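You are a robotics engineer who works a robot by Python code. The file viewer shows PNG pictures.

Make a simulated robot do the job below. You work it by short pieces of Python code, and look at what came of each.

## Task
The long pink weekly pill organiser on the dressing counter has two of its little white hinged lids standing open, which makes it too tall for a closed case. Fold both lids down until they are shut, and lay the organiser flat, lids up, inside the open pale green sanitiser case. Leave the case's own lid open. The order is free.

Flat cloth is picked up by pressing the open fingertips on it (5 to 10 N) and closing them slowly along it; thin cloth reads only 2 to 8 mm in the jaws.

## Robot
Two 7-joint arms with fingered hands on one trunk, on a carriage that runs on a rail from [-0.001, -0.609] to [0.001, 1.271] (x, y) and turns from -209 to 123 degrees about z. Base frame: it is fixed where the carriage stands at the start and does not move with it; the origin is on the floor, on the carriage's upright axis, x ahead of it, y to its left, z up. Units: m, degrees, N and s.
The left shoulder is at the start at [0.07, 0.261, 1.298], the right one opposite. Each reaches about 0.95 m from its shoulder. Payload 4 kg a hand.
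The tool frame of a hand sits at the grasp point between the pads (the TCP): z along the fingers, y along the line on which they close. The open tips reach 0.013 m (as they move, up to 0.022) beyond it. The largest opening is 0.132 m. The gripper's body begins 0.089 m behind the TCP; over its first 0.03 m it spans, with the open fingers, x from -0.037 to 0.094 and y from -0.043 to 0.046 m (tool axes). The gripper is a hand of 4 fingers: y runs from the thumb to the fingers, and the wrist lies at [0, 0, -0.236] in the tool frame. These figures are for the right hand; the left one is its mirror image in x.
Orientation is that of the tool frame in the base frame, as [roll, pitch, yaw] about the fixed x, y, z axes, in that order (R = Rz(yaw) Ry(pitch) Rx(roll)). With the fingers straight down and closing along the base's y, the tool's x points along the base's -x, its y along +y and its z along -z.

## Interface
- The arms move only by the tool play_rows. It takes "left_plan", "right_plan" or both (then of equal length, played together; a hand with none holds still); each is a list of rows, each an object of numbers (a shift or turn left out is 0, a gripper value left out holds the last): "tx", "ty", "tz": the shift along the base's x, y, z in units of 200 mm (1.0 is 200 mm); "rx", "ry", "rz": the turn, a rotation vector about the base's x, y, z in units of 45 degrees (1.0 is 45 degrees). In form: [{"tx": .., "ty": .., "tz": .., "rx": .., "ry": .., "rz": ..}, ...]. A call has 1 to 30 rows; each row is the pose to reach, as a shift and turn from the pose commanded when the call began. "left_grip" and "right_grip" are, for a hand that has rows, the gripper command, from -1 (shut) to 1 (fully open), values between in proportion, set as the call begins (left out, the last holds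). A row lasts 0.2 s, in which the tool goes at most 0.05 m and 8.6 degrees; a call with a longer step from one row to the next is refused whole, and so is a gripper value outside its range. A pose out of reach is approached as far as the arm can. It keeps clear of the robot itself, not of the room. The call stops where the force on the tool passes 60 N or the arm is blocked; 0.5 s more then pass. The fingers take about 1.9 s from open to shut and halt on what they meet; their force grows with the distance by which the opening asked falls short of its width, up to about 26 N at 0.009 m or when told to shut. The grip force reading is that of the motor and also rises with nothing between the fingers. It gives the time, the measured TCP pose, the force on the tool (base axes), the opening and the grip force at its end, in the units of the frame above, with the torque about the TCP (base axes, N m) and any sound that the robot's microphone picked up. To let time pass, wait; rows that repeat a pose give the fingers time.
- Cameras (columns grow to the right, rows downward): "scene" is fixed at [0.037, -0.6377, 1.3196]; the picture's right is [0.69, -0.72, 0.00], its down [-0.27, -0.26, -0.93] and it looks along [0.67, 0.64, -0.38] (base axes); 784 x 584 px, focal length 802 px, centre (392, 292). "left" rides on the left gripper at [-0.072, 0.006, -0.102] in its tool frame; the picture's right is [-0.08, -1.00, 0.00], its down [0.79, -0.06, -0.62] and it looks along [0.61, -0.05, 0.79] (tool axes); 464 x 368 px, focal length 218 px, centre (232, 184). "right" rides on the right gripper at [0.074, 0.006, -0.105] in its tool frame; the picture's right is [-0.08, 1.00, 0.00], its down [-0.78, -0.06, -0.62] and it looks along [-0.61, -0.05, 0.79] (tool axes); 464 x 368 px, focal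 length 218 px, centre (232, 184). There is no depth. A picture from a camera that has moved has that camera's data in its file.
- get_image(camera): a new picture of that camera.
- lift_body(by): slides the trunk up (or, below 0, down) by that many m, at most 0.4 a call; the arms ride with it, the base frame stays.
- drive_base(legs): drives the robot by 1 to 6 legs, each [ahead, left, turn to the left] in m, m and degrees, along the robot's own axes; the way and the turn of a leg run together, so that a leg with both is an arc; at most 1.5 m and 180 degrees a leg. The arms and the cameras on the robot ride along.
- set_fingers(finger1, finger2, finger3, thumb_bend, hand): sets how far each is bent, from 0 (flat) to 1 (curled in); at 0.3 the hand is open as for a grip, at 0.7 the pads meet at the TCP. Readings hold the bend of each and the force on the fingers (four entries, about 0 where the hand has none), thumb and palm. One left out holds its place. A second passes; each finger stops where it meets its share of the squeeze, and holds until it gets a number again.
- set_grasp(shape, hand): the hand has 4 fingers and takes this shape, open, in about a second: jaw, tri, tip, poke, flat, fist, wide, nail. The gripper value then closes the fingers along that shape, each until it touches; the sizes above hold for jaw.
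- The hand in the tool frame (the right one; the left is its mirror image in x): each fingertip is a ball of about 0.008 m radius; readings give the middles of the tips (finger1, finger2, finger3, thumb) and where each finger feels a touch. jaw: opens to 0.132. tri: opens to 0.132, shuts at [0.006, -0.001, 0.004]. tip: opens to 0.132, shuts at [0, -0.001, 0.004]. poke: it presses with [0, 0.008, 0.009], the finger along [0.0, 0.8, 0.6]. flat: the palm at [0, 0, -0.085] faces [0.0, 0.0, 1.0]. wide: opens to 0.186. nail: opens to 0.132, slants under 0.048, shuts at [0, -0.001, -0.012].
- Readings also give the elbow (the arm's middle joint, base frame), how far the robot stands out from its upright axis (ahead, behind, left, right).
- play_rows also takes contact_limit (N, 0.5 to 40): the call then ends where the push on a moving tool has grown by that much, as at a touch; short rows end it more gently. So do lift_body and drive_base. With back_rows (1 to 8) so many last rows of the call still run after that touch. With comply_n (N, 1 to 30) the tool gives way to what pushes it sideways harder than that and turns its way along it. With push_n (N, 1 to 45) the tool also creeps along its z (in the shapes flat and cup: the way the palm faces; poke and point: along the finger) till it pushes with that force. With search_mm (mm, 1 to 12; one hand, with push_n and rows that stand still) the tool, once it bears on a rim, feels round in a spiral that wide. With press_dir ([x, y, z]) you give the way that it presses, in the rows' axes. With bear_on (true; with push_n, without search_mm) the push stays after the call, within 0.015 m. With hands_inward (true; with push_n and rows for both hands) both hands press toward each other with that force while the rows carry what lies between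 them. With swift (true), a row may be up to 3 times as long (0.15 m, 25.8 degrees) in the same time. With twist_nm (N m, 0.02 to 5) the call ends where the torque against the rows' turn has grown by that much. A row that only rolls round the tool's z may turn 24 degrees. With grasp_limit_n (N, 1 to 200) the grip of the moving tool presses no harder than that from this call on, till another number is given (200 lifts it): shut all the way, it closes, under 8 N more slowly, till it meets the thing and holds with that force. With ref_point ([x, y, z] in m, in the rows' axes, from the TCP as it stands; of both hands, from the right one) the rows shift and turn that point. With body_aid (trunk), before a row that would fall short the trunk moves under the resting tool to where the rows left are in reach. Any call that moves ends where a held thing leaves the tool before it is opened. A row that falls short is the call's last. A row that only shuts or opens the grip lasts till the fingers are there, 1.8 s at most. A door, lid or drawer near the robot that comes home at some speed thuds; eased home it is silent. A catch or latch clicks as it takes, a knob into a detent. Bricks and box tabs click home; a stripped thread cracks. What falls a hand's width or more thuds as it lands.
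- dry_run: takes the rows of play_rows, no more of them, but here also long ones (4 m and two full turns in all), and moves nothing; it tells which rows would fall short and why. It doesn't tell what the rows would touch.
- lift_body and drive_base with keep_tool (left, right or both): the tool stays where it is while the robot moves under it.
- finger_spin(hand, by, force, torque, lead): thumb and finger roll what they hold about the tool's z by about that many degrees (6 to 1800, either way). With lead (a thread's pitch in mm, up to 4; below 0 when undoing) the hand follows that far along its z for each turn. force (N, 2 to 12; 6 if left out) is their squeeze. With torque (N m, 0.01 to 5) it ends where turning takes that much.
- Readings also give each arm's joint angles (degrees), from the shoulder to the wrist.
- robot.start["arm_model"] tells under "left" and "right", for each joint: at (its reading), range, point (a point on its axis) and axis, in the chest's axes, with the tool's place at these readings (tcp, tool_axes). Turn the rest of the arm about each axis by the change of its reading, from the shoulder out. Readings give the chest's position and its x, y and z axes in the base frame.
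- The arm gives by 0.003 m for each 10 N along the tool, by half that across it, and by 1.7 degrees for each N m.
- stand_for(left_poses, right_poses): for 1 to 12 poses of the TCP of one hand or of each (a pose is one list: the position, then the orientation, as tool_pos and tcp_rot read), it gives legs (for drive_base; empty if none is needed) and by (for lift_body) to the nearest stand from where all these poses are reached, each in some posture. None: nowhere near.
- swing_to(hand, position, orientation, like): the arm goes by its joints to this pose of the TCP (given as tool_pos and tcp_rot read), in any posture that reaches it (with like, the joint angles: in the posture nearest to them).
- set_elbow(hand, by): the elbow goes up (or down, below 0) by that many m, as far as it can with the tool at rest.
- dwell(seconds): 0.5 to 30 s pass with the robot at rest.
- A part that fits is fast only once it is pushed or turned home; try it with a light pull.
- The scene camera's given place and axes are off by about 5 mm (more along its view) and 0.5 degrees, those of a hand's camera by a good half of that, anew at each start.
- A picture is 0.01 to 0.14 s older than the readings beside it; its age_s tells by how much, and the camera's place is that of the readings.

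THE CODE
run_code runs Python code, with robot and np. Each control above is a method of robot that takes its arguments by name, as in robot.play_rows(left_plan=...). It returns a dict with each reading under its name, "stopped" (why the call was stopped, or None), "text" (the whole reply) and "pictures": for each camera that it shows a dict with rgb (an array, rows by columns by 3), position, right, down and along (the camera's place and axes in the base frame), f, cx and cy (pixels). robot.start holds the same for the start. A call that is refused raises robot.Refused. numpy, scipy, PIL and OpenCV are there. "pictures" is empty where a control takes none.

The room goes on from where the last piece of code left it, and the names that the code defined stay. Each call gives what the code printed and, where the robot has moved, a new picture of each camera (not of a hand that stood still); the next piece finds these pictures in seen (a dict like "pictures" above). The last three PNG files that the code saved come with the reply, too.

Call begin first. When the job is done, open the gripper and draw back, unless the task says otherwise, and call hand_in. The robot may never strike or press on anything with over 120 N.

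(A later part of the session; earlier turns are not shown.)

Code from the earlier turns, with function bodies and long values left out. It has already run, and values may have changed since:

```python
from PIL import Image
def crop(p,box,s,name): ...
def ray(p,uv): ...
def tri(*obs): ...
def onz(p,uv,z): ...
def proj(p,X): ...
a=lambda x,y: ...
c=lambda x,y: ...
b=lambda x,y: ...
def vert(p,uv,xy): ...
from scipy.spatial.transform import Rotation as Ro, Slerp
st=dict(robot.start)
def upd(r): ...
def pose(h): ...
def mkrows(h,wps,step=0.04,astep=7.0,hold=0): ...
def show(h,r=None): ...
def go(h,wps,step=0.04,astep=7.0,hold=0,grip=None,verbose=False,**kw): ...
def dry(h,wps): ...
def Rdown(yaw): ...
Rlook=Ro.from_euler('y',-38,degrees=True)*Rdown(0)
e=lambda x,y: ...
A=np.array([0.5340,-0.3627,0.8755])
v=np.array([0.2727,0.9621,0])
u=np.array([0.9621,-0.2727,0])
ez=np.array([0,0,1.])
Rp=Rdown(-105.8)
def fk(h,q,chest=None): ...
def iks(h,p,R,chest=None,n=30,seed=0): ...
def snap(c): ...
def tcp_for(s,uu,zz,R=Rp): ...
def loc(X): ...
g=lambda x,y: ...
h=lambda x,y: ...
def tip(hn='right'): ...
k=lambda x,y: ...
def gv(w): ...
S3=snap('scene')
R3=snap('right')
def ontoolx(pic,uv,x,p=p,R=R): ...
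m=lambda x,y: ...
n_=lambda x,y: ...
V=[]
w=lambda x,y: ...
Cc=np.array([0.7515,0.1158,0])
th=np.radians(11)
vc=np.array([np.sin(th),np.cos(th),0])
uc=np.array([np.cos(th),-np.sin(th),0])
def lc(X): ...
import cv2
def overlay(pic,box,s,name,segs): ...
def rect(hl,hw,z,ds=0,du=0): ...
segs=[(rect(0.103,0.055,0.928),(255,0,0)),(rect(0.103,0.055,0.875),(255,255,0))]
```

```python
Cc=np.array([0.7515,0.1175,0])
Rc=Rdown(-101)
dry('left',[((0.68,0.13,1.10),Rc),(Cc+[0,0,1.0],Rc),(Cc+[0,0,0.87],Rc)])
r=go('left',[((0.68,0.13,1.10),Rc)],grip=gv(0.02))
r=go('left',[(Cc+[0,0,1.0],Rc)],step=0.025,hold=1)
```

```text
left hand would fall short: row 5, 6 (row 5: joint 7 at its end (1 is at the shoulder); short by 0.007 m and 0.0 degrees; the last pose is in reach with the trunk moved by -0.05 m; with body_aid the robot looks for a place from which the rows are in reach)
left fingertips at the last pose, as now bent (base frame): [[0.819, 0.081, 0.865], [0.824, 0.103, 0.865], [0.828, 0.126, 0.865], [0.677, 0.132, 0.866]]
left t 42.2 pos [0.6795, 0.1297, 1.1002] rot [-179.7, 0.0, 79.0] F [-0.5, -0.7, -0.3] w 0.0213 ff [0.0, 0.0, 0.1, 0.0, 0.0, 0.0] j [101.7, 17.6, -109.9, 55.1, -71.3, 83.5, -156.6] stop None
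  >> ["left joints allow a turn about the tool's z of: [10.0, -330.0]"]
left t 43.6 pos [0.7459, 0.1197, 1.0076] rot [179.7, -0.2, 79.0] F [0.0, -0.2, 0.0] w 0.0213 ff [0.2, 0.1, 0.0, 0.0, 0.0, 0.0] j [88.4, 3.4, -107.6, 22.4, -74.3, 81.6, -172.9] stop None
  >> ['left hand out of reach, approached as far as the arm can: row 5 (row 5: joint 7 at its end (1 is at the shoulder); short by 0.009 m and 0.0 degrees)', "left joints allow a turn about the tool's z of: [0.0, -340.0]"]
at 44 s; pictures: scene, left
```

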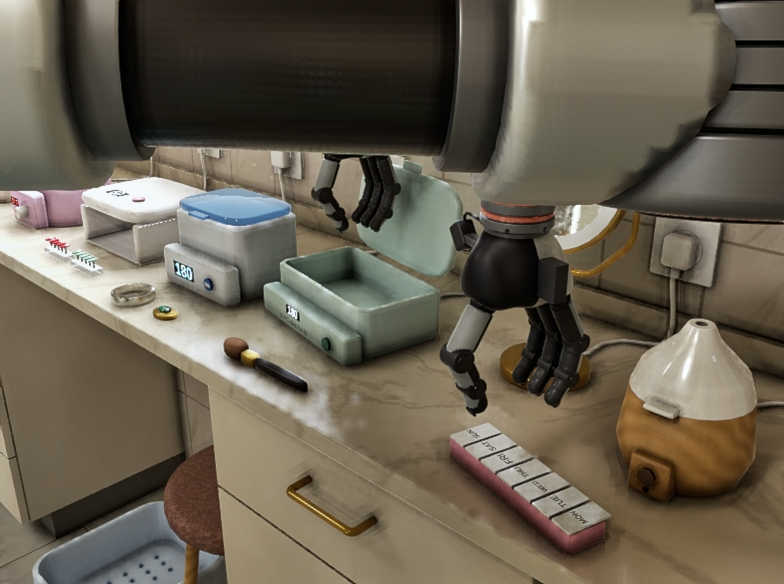

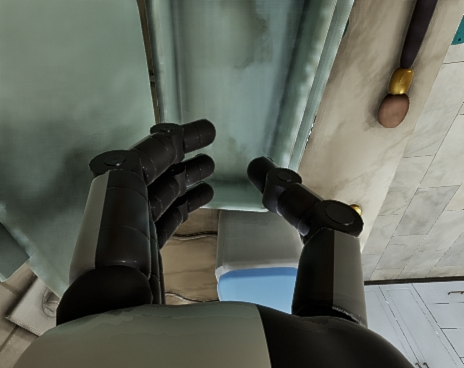

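```python
r=go('left',[((0.68,0.14,1.10),Rc),((0.48,0.33,1.2),Rdown(-20))])
r=go('right',[((0.54,-0.28,1.08),Rp),((0.47,-0.30,1.18),Rp)])
def chest(y,hd,z): return (np.array([0,y,z]),Ro.from_euler('z',hd,degrees=True).as_matrix())
G=A+0.09*v+0.026*u;G[2]=0.884
ch=chest(0.15,25,1.22)
for nm,p,R in [('org74',G,Rdown(74.2)),('org-106',G,Rdown(-105.8)),('case-101',Cc+[0,0,0.89],Rdown(-101)),('case79',Cc+[0,0,0.89],Rdown(79))]:
    print(nm)
    for q in iks('right',p,R,ch,n=8): print('  ',np.round(q),fk('right',q,ch)[2][3])
```

```text
left t 47.0 pos [0.4796, 0.3303, 1.2002] rot [-179.9, 0.0, 160.2] F [0.0, 0.3, -0.1] w 0.0213 ff [0.0, 0.1, 0.0, 0.0, 0.0, 0.0] j [116.0, 61.1, -102.6, 103.2, -75.5, 97.2, -68.1] stop None
  >> ["left joints allow a turn about the tool's z of: [100.0, -240.0]"]
right t 49.0 pos [0.472, -0.2991, 1.1808] rot [-179.7, 0.1, 74.0] F [0.3, -0.7, 0.2] w 0.048 ff [0.1, 0.0, 0.0, 0.1, 0.0, 0.0] j [104.9, 59.3, -91.0, 106.6, -79.0, 99.3, -115.8] stop None
  >> ["right joints allow a turn about the tool's z of: [290.0, -50.0]"]
org74
   [ -39.   68.   42.   94. -107.   93.   31.] [ 0.273  -0.4013  1.1131]
   [ 23. 104. -55.  94. -77.  58.  32.] [ 0.3199 -0.3941  1.2894]
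   [ 90.   6. 106.  94. -89. -74. 120.] [0.5365 0.0331 1.2099]
   [ -39.   66.   38.  117.   72.  -95. -128.] [ 0.261  -0.4005  1.1009]
org-106
   [ -40.   69.   43.   94. -106.   92. -149.] [ 0.2736 -0.4029  1.1191]
   [-36. 139. -49. 110.  17.  19. 144.] [ 0.4405 -0.2228  1.4228]
   [ 90.   6. 105.  94. -88. -75. -60.] [0.5364 0.0334 1.2088]
   [  31.  103.  -61.   94.  -80.   61. -148.] [ 0.3143 -0.3988  1.2769]
   [-38.  65.  38. 117.  72. -96.  52.] [ 0.2608 -0.3993  1.0971]
case-101
   [  84.   41.  -95.   59.  -90.   80. -125.] [ 0.5385 -0.1307  1.1841]
   [ 82.  43. -93.  84.  85. -81.  78.] [ 0.5348 -0.1448  1.178 ]
   [ 66.  40. -66.  84.  71. -95.  75.] [ 0.5211 -0.1371  1.1072]
   [  58.  -16.   36.   64.  -40. -108.   12.] [0.429  0.1542 1.0467]
case79
   [ 84.  41. -95.  59. -90.  80.  55.] [ 0.5386 -0.1307  1.1842]
   [  79.   43.  -89.   84.   83.  -84. -102.] [ 0.5332 -0.1454  1.1672]
at 49 s; pictures: scene, right, left
```

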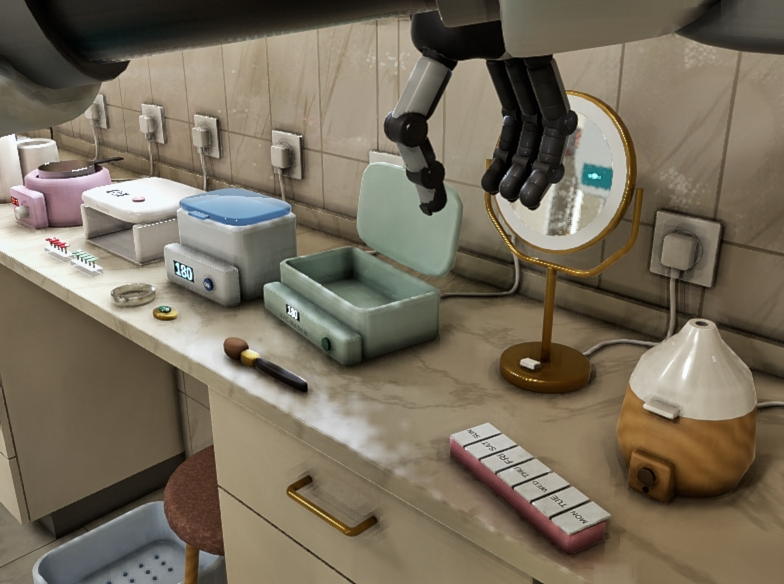

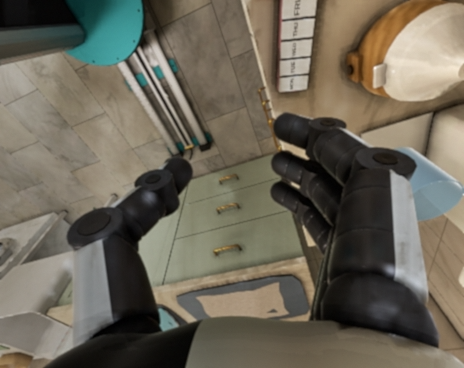

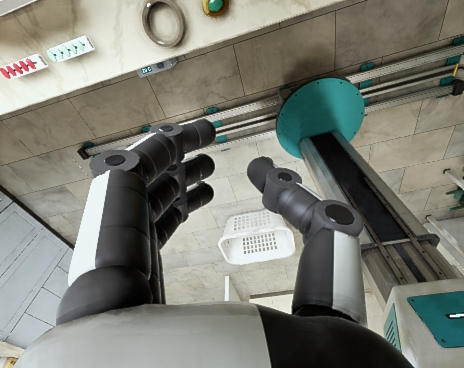

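```python
r=upd(robot.drive_base(legs=[[0,0.10,0],[0,0,22]]));print(st['robot x, y, heading'],st['stopped'])
r=upd(robot.lift_body(by=-0.06));show('right');show('left');print(st['chest position'])
dry('right',[((0.66,0.08,1.10),Rc),(Cc+[0,0,1.05],Rc),(Cc+[0,0,0.87],Rc)])
```

```text
[0.001, 0.0985, 22.1] None
right t 52.5 pos [0.5501, -0.0014, 1.1204] rot [-179.8, 0.1, 96.6] F [-0.1, 0.6, -0.9] w 0.048 ff [0.1, 0.0, 0.0, 0.1, 0.0, 0.0] j [105.2, 59.2, -91.2, 106.5, -78.9, 99.3, -116.2] stop None
left t 52.5 pos [0.3196, 0.5855, 1.1405] rot [-179.9, -0.2, -177.8] F [-0.7, 0.3, -0.5] w 0.0213 ff [0.0, 0.0, 0.0, 0.0, 0.0, 0.0] j [116.3, 61.1, -102.9, 103.2, -75.3, 97.2, -68.4] stop None
[-0.0001, 0.0992, 1.2422]
every row is in reach
right fingertips at the last pose, as now bent (base frame): [[0.787, 0.135, 0.864], [0.783, 0.112, 0.864], [0.778, 0.09, 0.865], [0.719, 0.125, 0.867]]
at 52 s; pictures: scene, right, left
```

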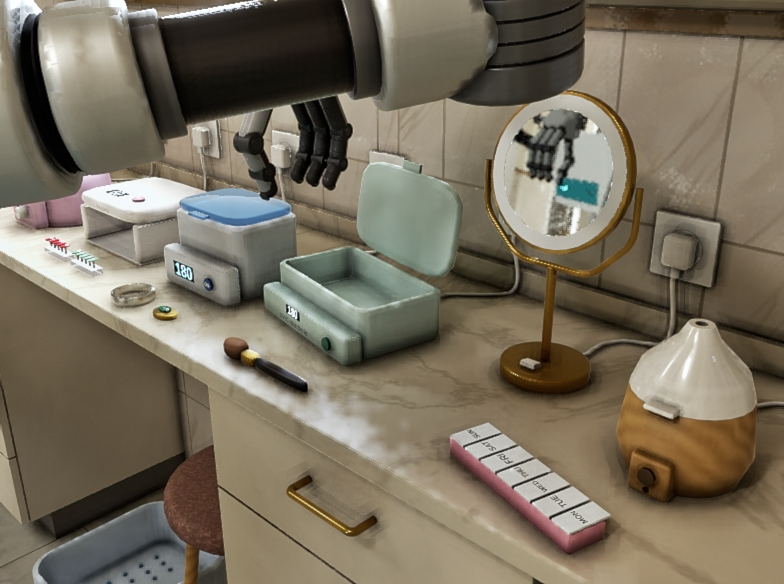

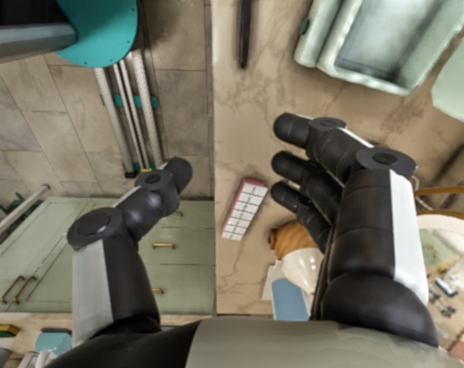

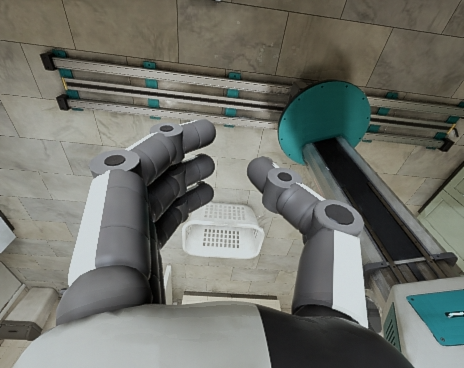

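```python
r=go('right',[((0.66,0.09,1.08),Rc),(Cc+[0,0,1.02],Rc),(Cc+[0,0,0.955],Rc)],step=0.025,grip=gv(0.015),hold=1)
print(st['right_elbow'],st['right_fingertips'])
R4=snap('right');S4=snap('scene')
segs=[(rect(0.105,0.055,0.92),(255,0,0)),(rect(0.105,0.055,0.875),(255,255,0))]
overlay(R4,(0,0,464,368),2.2,'a.png',segs);overlay(S4,(240,130,480,380),4,'b.png',segs)
```

```text
right t 55.9 pos [0.7507, 0.1182, 0.9548] rot [-179.8, 0.0, 79.0] F [-0.4, -0.5, -0.4] w 0.0154 ff [0.1, 0.1, 0.0, 0.1, 0.0, 0.0] j [87.2, 29.5, -95.1, 50.8, -87.6, 83.6, -125.6] stop None
  >> ["right joints allow a turn about the tool's z of: [300.0, -40.0]"]
[0.537, -0.1313, 1.2274] [[0.0235, 0.0156, 0.0053], [0.0, 0.0157, 0.0048], [-0.0236, 0.0152, 0.0049], [0.0002, -0.0169, 0.0045]]
at 56 s; pictures: scene, right, a.png, b.png
```

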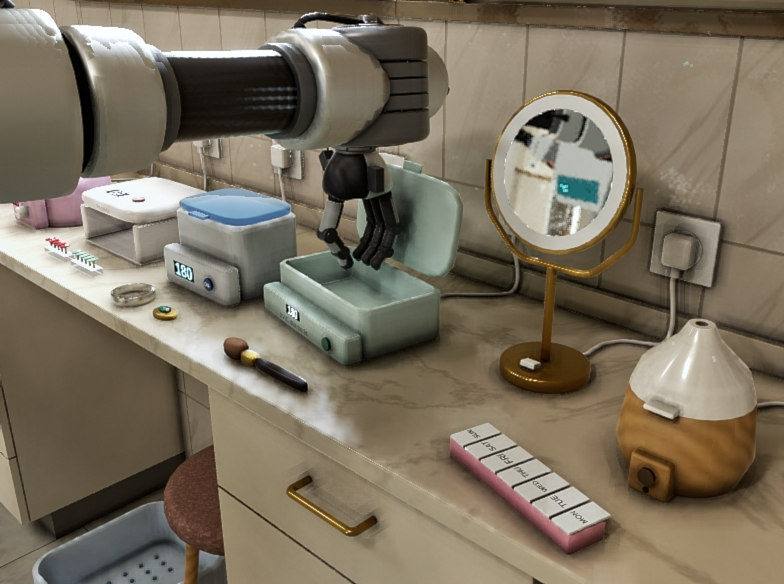

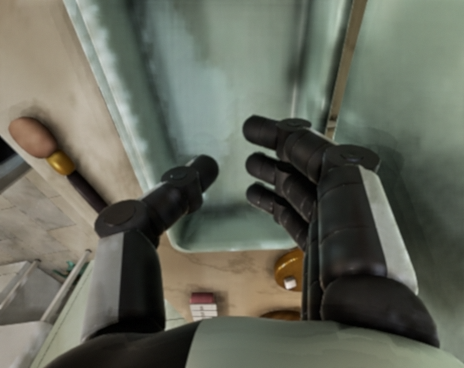

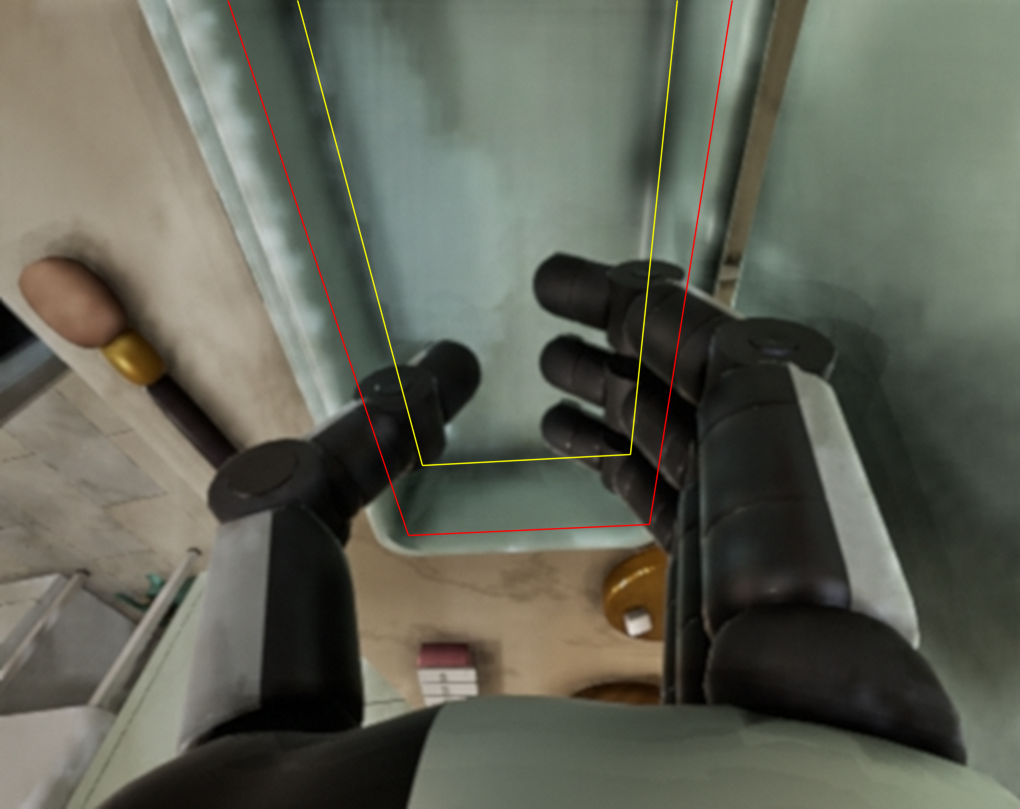

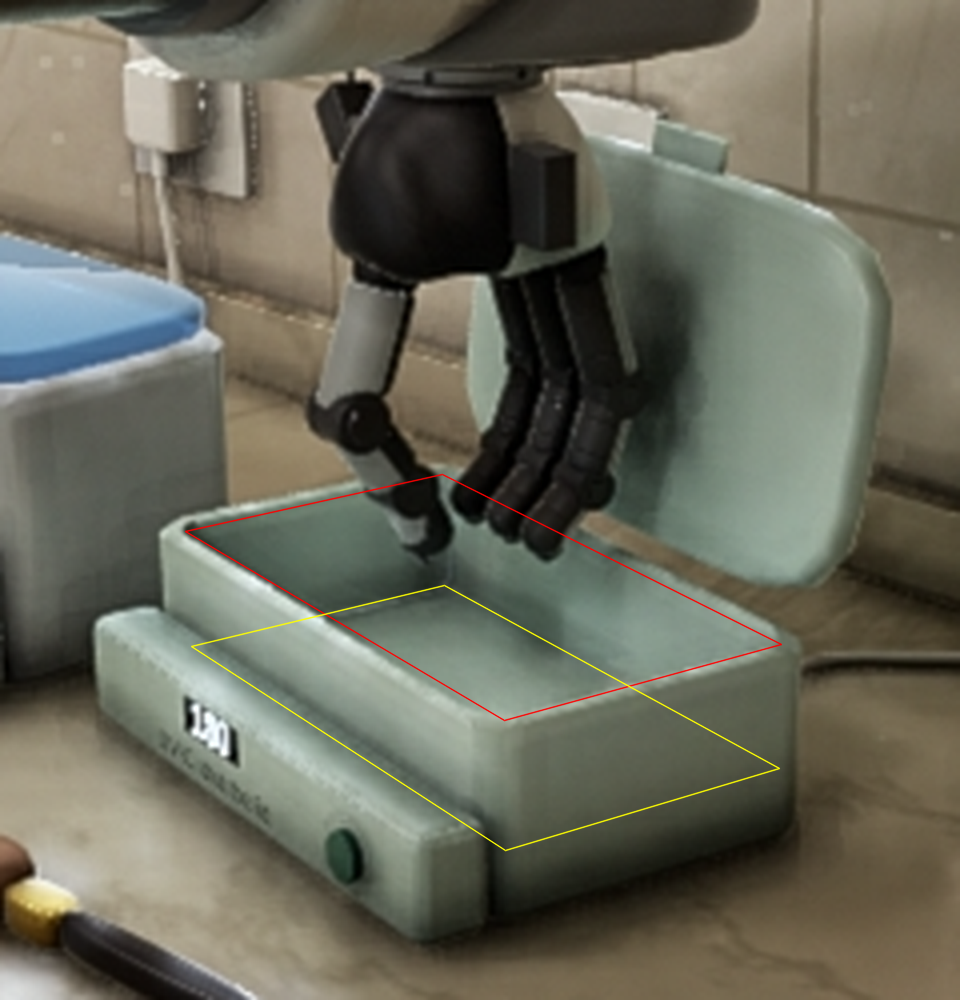

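```python
r=go('right',[(Cc+[0,0,0.915],Rc)],step=0.01,contact_limit=3)
if not r['stopped']:
    r=go('right',[(Cc+[0,0,0.872],Rc)],step=0.0016,contact_limit=2.5)
print({k:v for k,v in r.items() if 'right' in k and ('touch' in k or 'tips' in k)})
R5=snap('right');S5=snap('scene');crop(S5,(240,130,480,380),4,'b.png');crop(R5,(0,0,464,368),2.2,'a.png')
```

```text
right t 57.9 pos [0.753, 0.117, 0.9156] rot [179.9, 0.5, 78.9] F [-0.4, 0.3, 0.5] w 0.0154 ff [0.1, 0.0, 0.0, 0.0, 0.0, 0.1] j [83.9, 28.6, -95.6, 48.9, -88.7, 80.2, -126.3] stop None
  >> ["right joints allow a turn about the tool's z of: [300.0, -40.0]"]
right t 61.5 pos [0.7518, 0.1169, 0.8953] rot [-179.9, -0.1, 79.0] F [-0.2, 0.1, -0.3] w 0.0154 ff [0.0, 0.1, 0.0, 0.1, 0.0, 0.0] j [82.1, 28.3, -95.5, 48.2, -89.0, 78.3, -126.7] stop stopped in row 15 (right hand): the force on the tool changed by as much as was asked; the commanded pose now lies on the row's line, as far along as the tool got
  >> ["right joints allow a turn about the tool's z of: [300.0, -40.0]", "stopped in row 15 (right hand): the force on the tool changed by as much as was asked; the commanded pose now lies on the row's line, as far along as the tool got"]
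{'right_fingertips': [[0.0235, 0.0156, 0.0053], [0.0, 0.0157, 0.0048], [-0.0236, 0.0152, 0.0049], [0.0002, -0.0169, 0.0045]]}
at 61 s; pictures: scene, right, b.png, a.png
```

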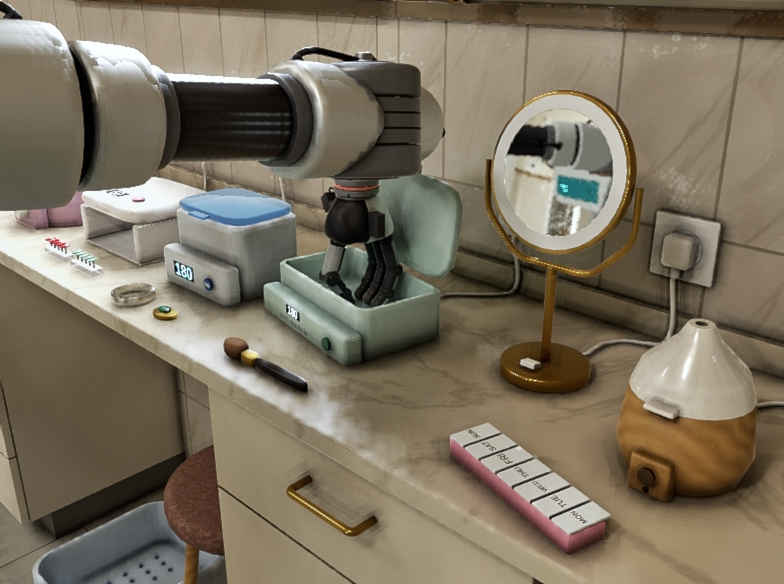

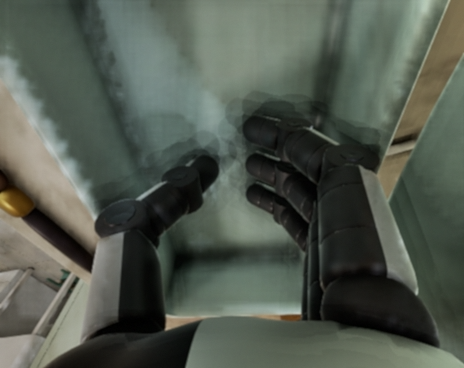

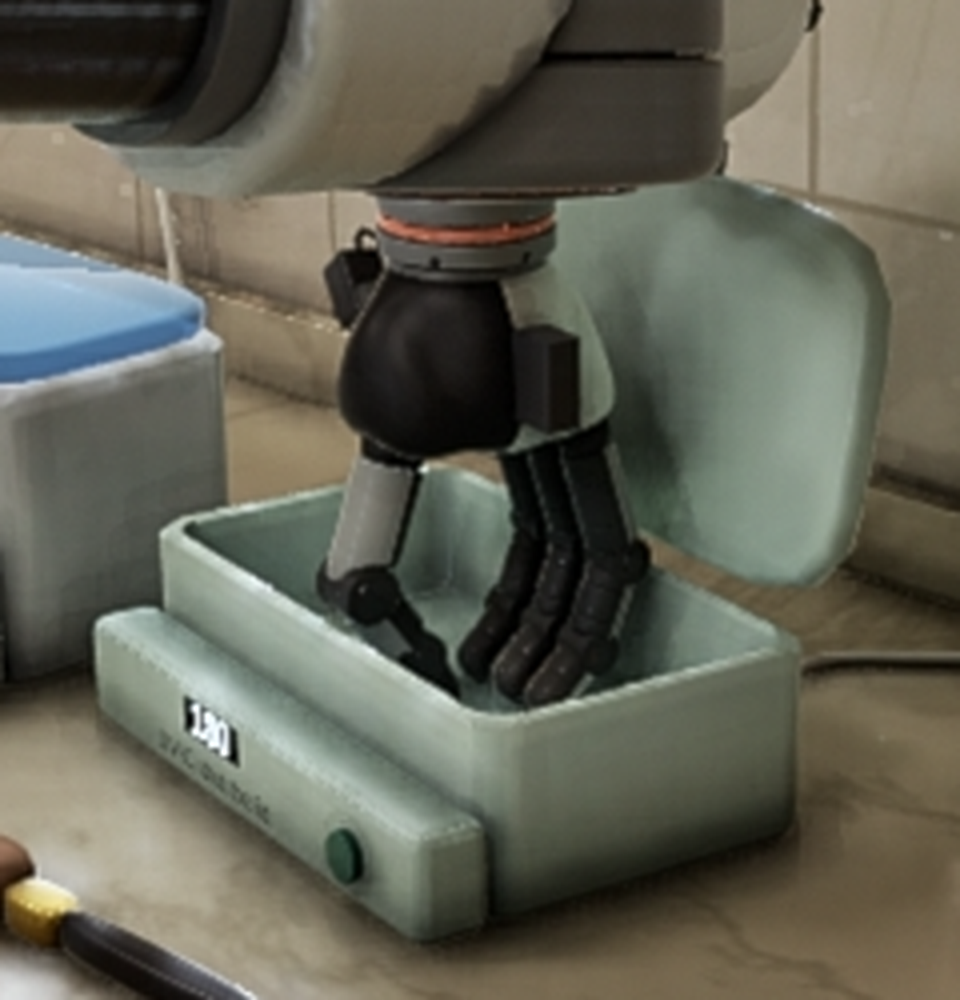

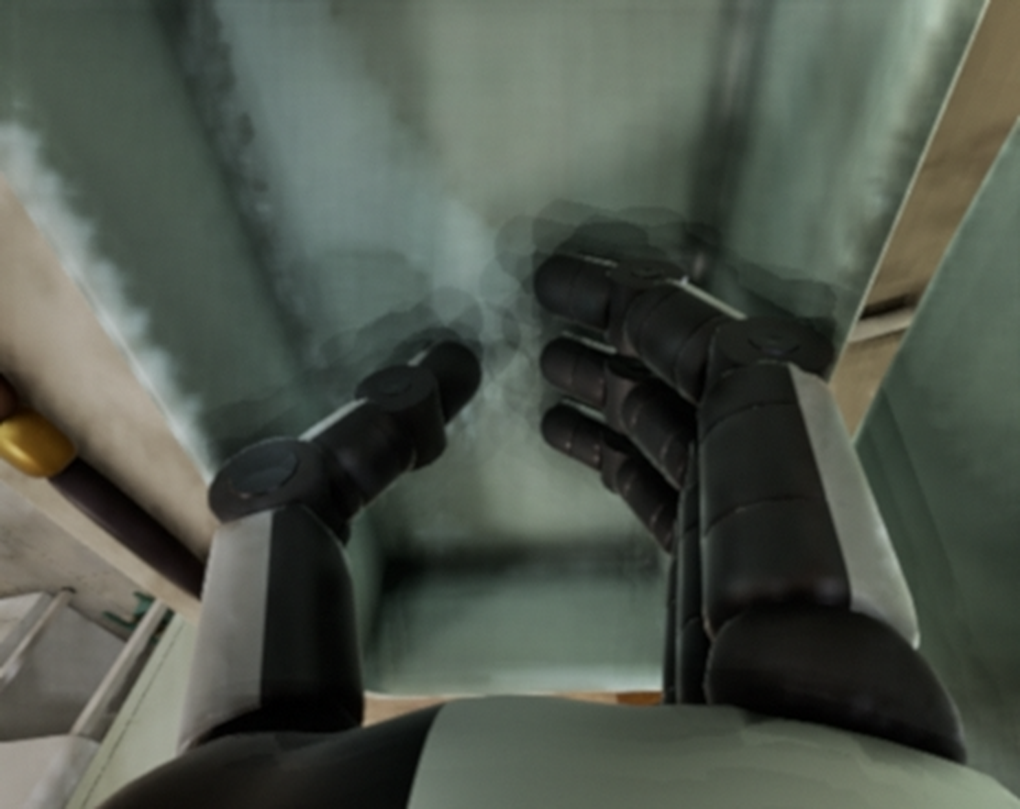

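```python
r=go('right',[(Cc+[0,0,0.901],Rc)],step=0.004,hold=1)
def extra(r): return {k:v for k,v in r.items() if k.startswith('right') and k not in robot.start}
for wd in (0.028,0.036,0.041,0.046,0.050,0.054,0.058):
    r=upd(robot.play_rows(right_plan=[{}]*3,right_grip=gv(wd)))
    print(wd,st['right_width'],st['right_force'],st['right_finger forces'],extra(r),r['stopped'])
    if max(st['right_finger forces'])>0.35: break
print(st['right_fingertips'])
R5=snap('right');S5=snap('scene');crop(S5,(240,130,480,380),4,'b.png');crop(R5,(0,0,464,368),2.2,'a.png')
```

```text
right t 62.2 pos [0.7501, 0.1186, 0.9023] rot [180.0, -0.2, 79.0] F [0.0, 0.1, 0.1] w 0.0153 ff [0.0, 0.0, 0.0, 0.1, 0.0, 0.1] j [82.6, 28.4, -95.5, 48.5, -88.9, 78.8, -126.5] stop None
  >> ["right joints allow a turn about the tool's z of: [300.0, -40.0]"]
0.028 0.0283 [-0.3, 0.0, -0.1] [0.1, 0.0, 0.1, 0.0, 0.0, 0.0] {'right_mean force': [0.15, 0.03, 0.15], "right joints allow a turn about the tool's z of": [300.0, -40.0]} None
0.036 0.0352 [-1.8, 0.4, 1.2] [0.2, 0.1, 1.6, 0.1, 0.1, 0.0] {'right_mean force': [-1.06, 0.22, 0.06], 'right_touch': [None, None, [-0.0238, 0.0544, -0.029], None], "right joints allow a turn about the tool's z of": [300.0, -40.0]} None
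[[0.0222, 0.0262, 0.005], [-0.0002, 0.0255, 0.0056], [-0.0231, 0.0243, 0.0044], [-0.0004, -0.028, 0.0039]]
at 65 s; pictures: scene, right, b.png, a.png
```

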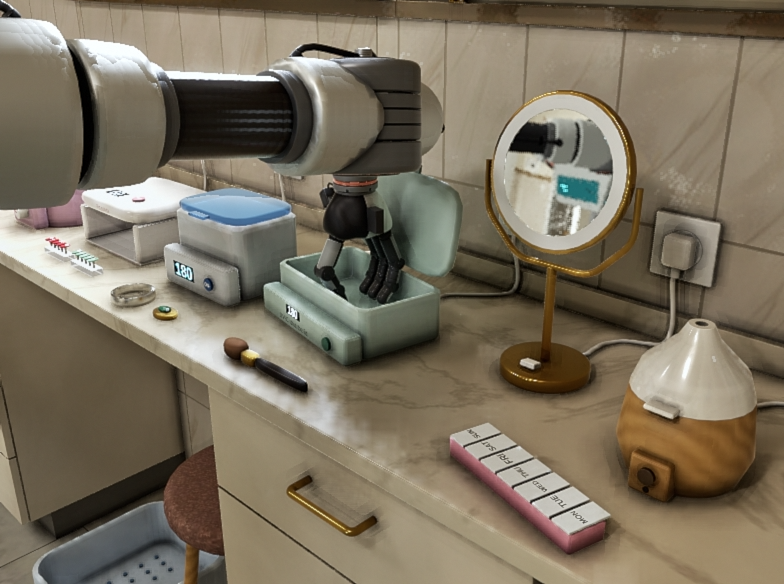

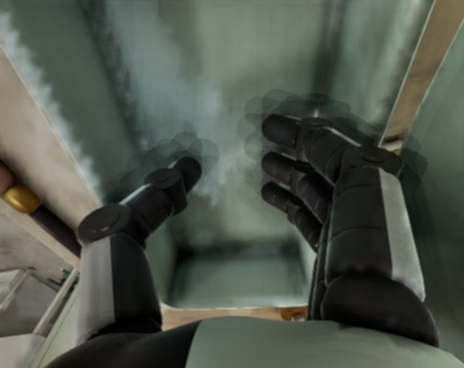

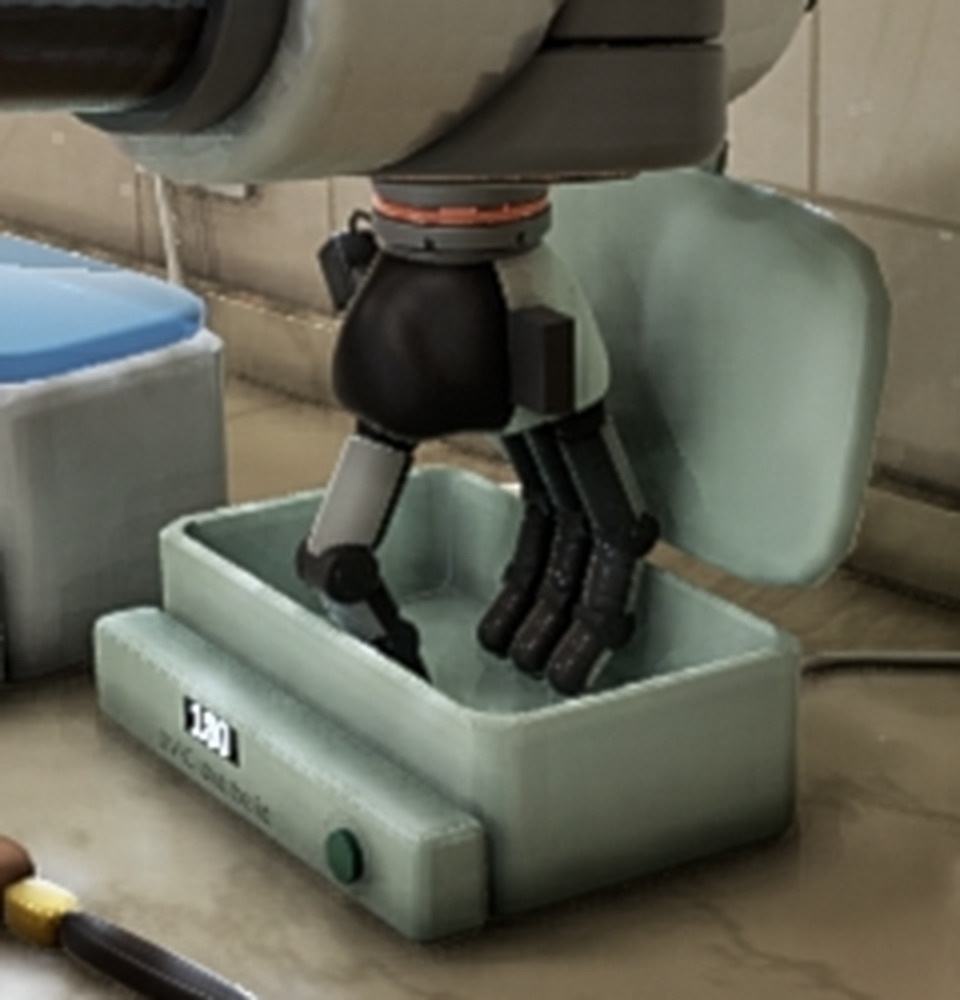

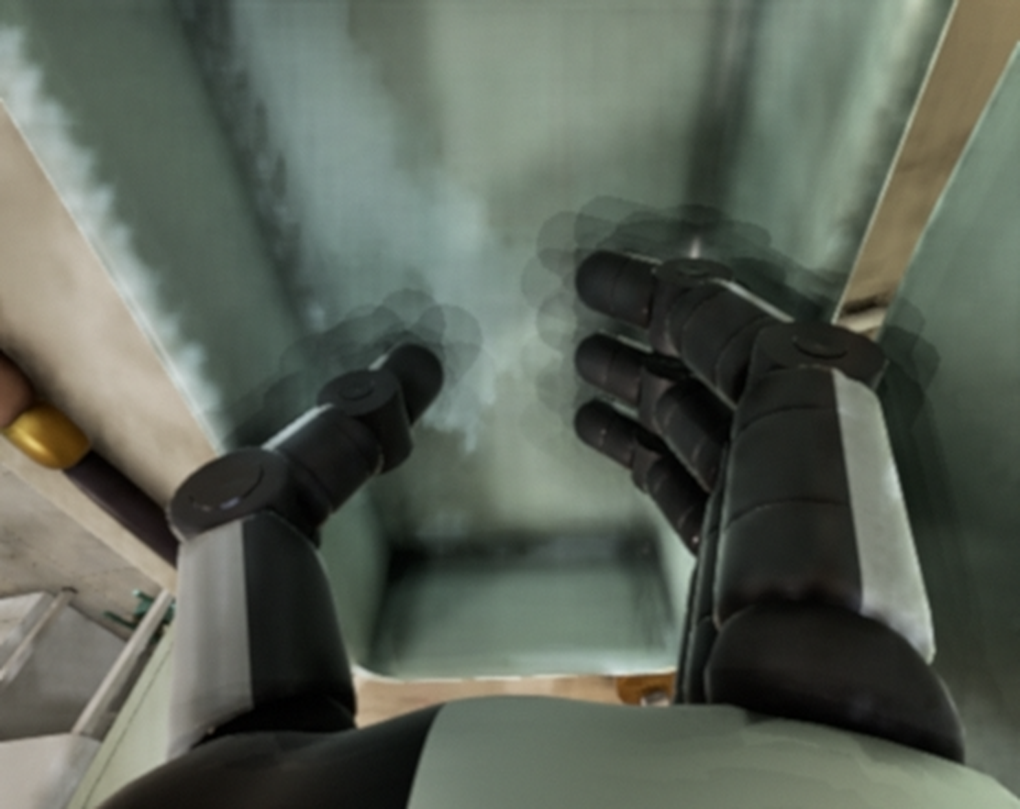

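```python
def stat(tag=''):
    p,R=pose('right');print(tag,'tcp',lc(p),'w',st['right_width'],'ff',st['right_finger forces'],'F',r.get('right_mean force'),'touch',r.get('right_touch'),r['stopped'])
def nudge(d,n=3,**kw):
    global r
    row=dict(zip(['tx','ty','tz'],map(float,np.array(d)/0.2)))
    r=upd(robot.play_rows(right_plan=[row]*n,**kw));stat();return r
nudge(-0.002*uc)
if st['right_finger forces'][4]<0.3:
  for wd in (0.040,0.044,0.048,0.052):
    nudge(-0.0015*uc)
    if st['right_finger forces'][4]>0.3: break
    nudge([0,0,0],right_grip=gv(wd))
    if st['right_finger forces'][4]>0.3: break
print(st['right_fingertips'])
```

```text
tcp [ 0.0011 -0.0039  0.9004] w 0.0363 ff [0.0, 0.0, 0.0, 0.1, 0.1, 0.0] F [-0.41, 0.48, 0.2] touch None None
 tcp [ 0.0006 -0.0042  0.9009] w 0.0357 ff [0.1, 0.1, 0.0, 0.0, 0.0, 0.0] F [0.34, -0.28, 0.02] touch None None
 tcp [ 0.0005 -0.0037  0.9008] w 0.0391 ff [0.0, 0.0, 0.0, 0.0, 1.8, 0.0] F [0.67, -0.36, 0.11] touch [None, None, None, [-0.0005, -0.057, -0.0289]] None
[[0.0227, 0.0273, 0.0041], [0.0, 0.029, 0.0057], [-0.0228, 0.0282, 0.0049], [0.0002, -0.0286, 0.0035]]
at 67 s; pictures: scene, right
```

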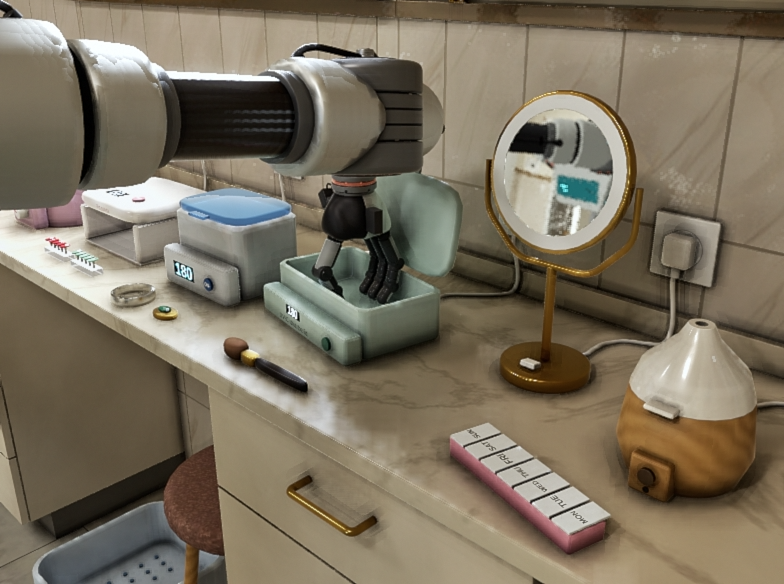

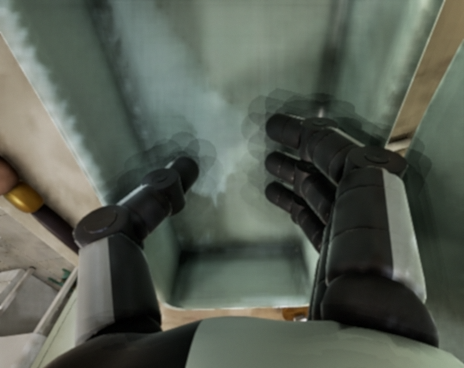

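```python
nudge([0,0,0.0],right_grip=gv(0.025))
Cg=Cc-0.0028*uc
r=go('right',[(Cg+[0,0,0.97],Rc),(Cg+[0,0,1.02],Rc),((0.62,0.02,1.08),Rc)],step=0.025)
Rg=Rdown(74.2)
r=go('right',[((0.58,-0.08,1.08),Rdown(-195))],astep=7.5)
r=go('right',[((0.57,-0.2,1.06),Rg),((G[0],G[1],0.99),Rg)],astep=7.5,step=0.025,grip=gv(0.075),hold=1)
print(st['right_elbow'])
R6=snap('right');S6=snap('scene');crop(R6,(120,0,380,260),4,'a.png')
```

```text
tcp [ 0.0006 -0.0042  0.9009] w 0.0246 ff [0.1, 0.0, 0.1, 0.1, 0.1, 0.1] F [0.31, -0.11, 0.07] touch None None
right t 71.6 pos [0.621, 0.0193, 1.0799] rot [180.0, 0.2, 79.1] F [-0.4, -0.6, -0.4] w 0.0243 ff [0.0, 0.1, 0.1, 0.1, 0.1, 0.1] j [97.9, 54.0, -91.2, 93.5, -85.1, 95.0, -107.2] stop None
  >> ["right joints allow a turn about the tool's z of: [280.0, -60.0]"]
right t 74.6 pos [0.5785, -0.0787, 1.0802] rot [-179.9, -0.3, -14.8] F [-0.8, -0.1, 0.2] w 0.0243 ff [0.0, 0.0, 0.0, 0.0, 0.1, 0.1] j [100.3, 70.7, -91.8, 106.1, -84.8, 96.4, -17.2] stop None
  >> ["right joints allow a turn about the tool's z of: [190.0, -150.0]"]
right t 78.7 pos [0.5837, -0.2834, 0.9882] rot [179.5, 0.1, -105.9] F [-0.9, 0.1, -0.1] w 0.0753 ff [0.0, 0.0, 0.0, 0.1, 0.0, 0.0] j [88.3, 94.8, -92.4, 99.0, -90.1, 86.0, 42.4] stop None
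  >> ["right joints allow a turn about the tool's z of: [130.0, -210.0]"]
[0.3036, -0.4613, 1.2501]
at 79 s; pictures: scene, right, a.png
```

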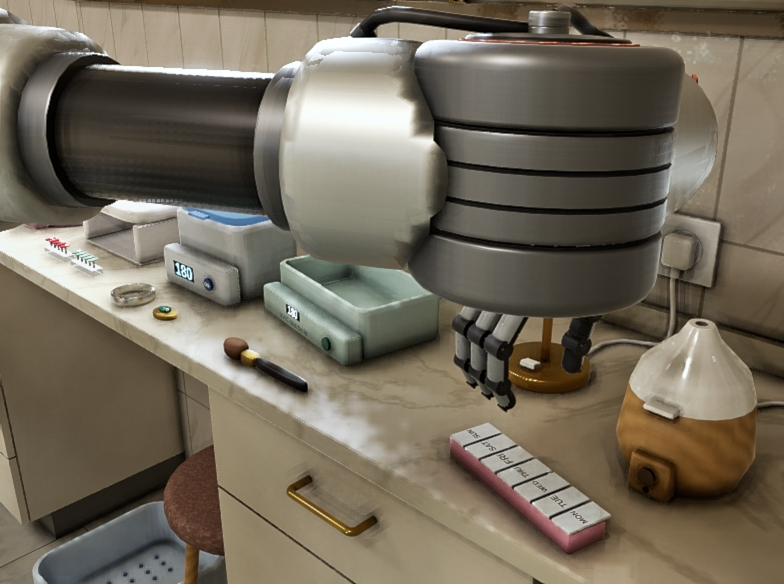

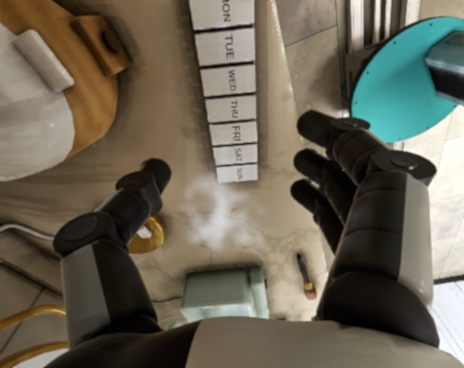

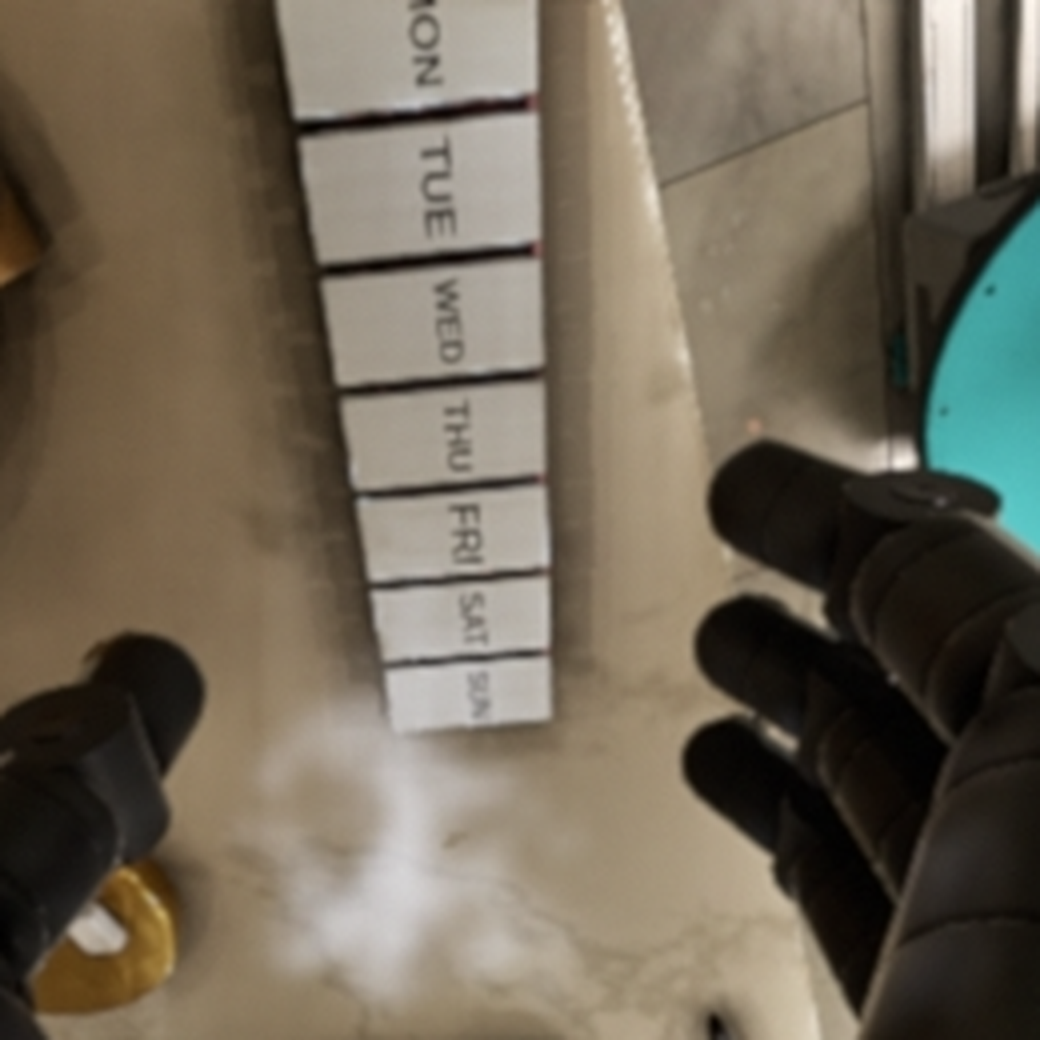

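```python
q=lambda x,y:(120+x/4,y/4)
for z in (0.881,0.885):
  print(z)
  for l in [(298,128),(538,102),(338,390),(545,374),(355,495),(547,480),(393,732),(552,720)]: print('  ',loc(onz(R6,q(*l),z)))
r=go('right',[((G[0],G[1],0.915),Rg)],step=0.02,hold=1)
print(st['right_elbow'])
R7=snap('right');crop(R7,(120,0,380,260),4,'a.png')
```

```text
0.881
   [0.0266 0.0515 0.0055]
   [0.0262 0.0037 0.0055]
   [0.0775 0.0514 0.0055]
   [0.0778 0.0028 0.0055]
   [0.1035 0.0511 0.0055]
   [0.1035 0.0025 0.0055]
   [0.1802 0.0504 0.0055]
   [0.1796 0.0016 0.0055]
0.885
   [0.0264 0.0509 0.0095]
   [0.026  0.004  0.0095]
   [0.0764 0.0509 0.0095]
   [0.0766 0.0031 0.0095]
   [0.1019 0.0506 0.0095]
   [0.1018 0.0029 0.0095]
   [0.1771 0.0499 0.0095]
   [0.1765 0.0019 0.0095]
right t 79.9 pos [0.5832, -0.2842, 0.9157] rot [-179.7, 0.3, -105.9] F [0.3, 0.0, 0.6] w 0.0754 ff [0.0, 0.1, 0.0, 0.1, 0.1, 0.1] j [81.4, 93.0, -97.6, 97.5, -91.6, 73.5, 42.8] stop None
  >> ["right joints allow a turn about the tool's z of: [120.0, -210.0]"]
[0.3161, -0.4569, 1.2427]
at 80 s; pictures: scene, right, a.png
```

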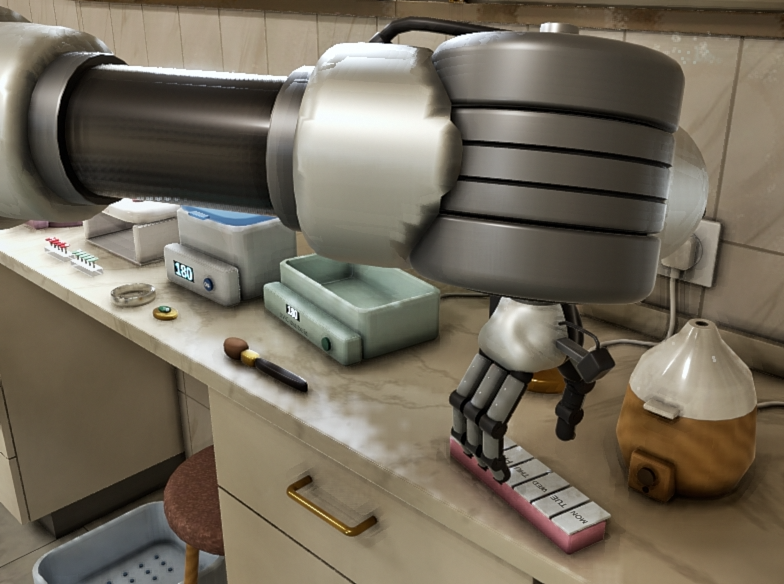

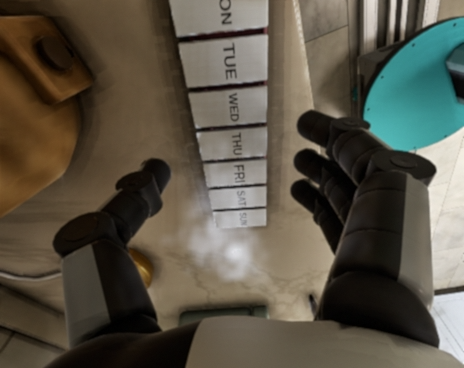

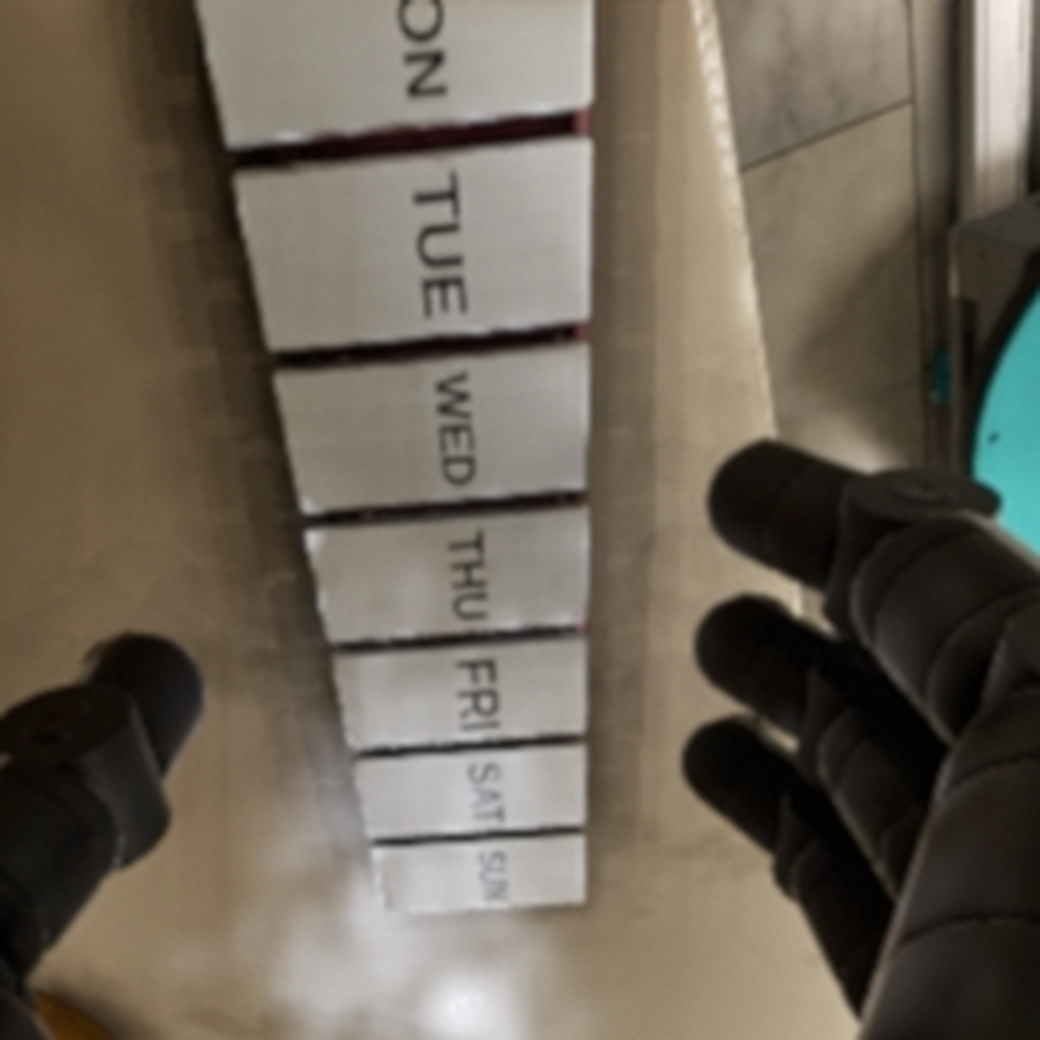

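```python
for l in [(308,525),(587,497),(333,648),(585,630)]: print('  ',loc(onz(R7,q(*l),0.8815)))
Rg=Rdown(74.6)
G=A+0.090*v+0.0258*u;G[2]=0.8845
r=go('right',[(G,Rg)],step=0.006,contact_limit=4,grip=gv(0.062))
if not r['stopped']:
    r=upd(robot.play_rows(right_plan=[{}]*8,right_grip=-1,grasp_limit_n=7))
    show('right');print(r.get('right_touch'),st['right_fingertips'],st['right_grip_force'],r.get('right_mean force'),r.get('heard'))
R7=snap('right');crop(R7,(120,40,380,300),4,'a.png');S7=snap('scene');crop(S7,(420,340,660,584),4,'b.png')
```

```text
[0.0769 0.0505 0.006 ]
   [0.0757 0.0036 0.006 ]
   [0.1016 0.0503 0.006 ]
   [0.1014 0.0035 0.006 ]
right t 81.6 pos [0.5843, -0.2827, 0.8852] rot [179.9, -0.2, -105.3] F [0.2, -0.9, -0.5] w 0.0615 ff [0.0, 0.1, 0.0, 0.0, 0.1, 0.0] j [78.4, 91.1, -99.4, 95.6, -92.0, 69.2, 42.6] stop None
  >> ["right joints allow a turn about the tool's z of: [130.0, -210.0]"]
right t 84.0 pos [0.5842, -0.2828, 0.8851] rot [180.0, -0.2, -105.3] F [-0.3, -0.6, -0.6] w 0.0447 ff [2.5, 1.9, 1.9, 0.0, 6.4, 0.0] j [78.4, 91.1, -99.4, 95.6, -92.0, 69.2, 42.6] stop None
[[0.0234, 0.0231, 0.0055], [0.0003, 0.0236, 0.0046], [-0.0233, 0.0243, 0.0046], [0.0003, -0.0237, 0.003]] [[0.0227, 0.0301, 0.0053], [0.0007, 0.0299, 0.0053], [-0.0229, 0.0303, 0.0054], [0.0, -0.0307, 0.0041]] 7.0 [-0.04, -0.01, 0.05] None
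at 84 s; pictures: scene, right, a.png, b.png
```

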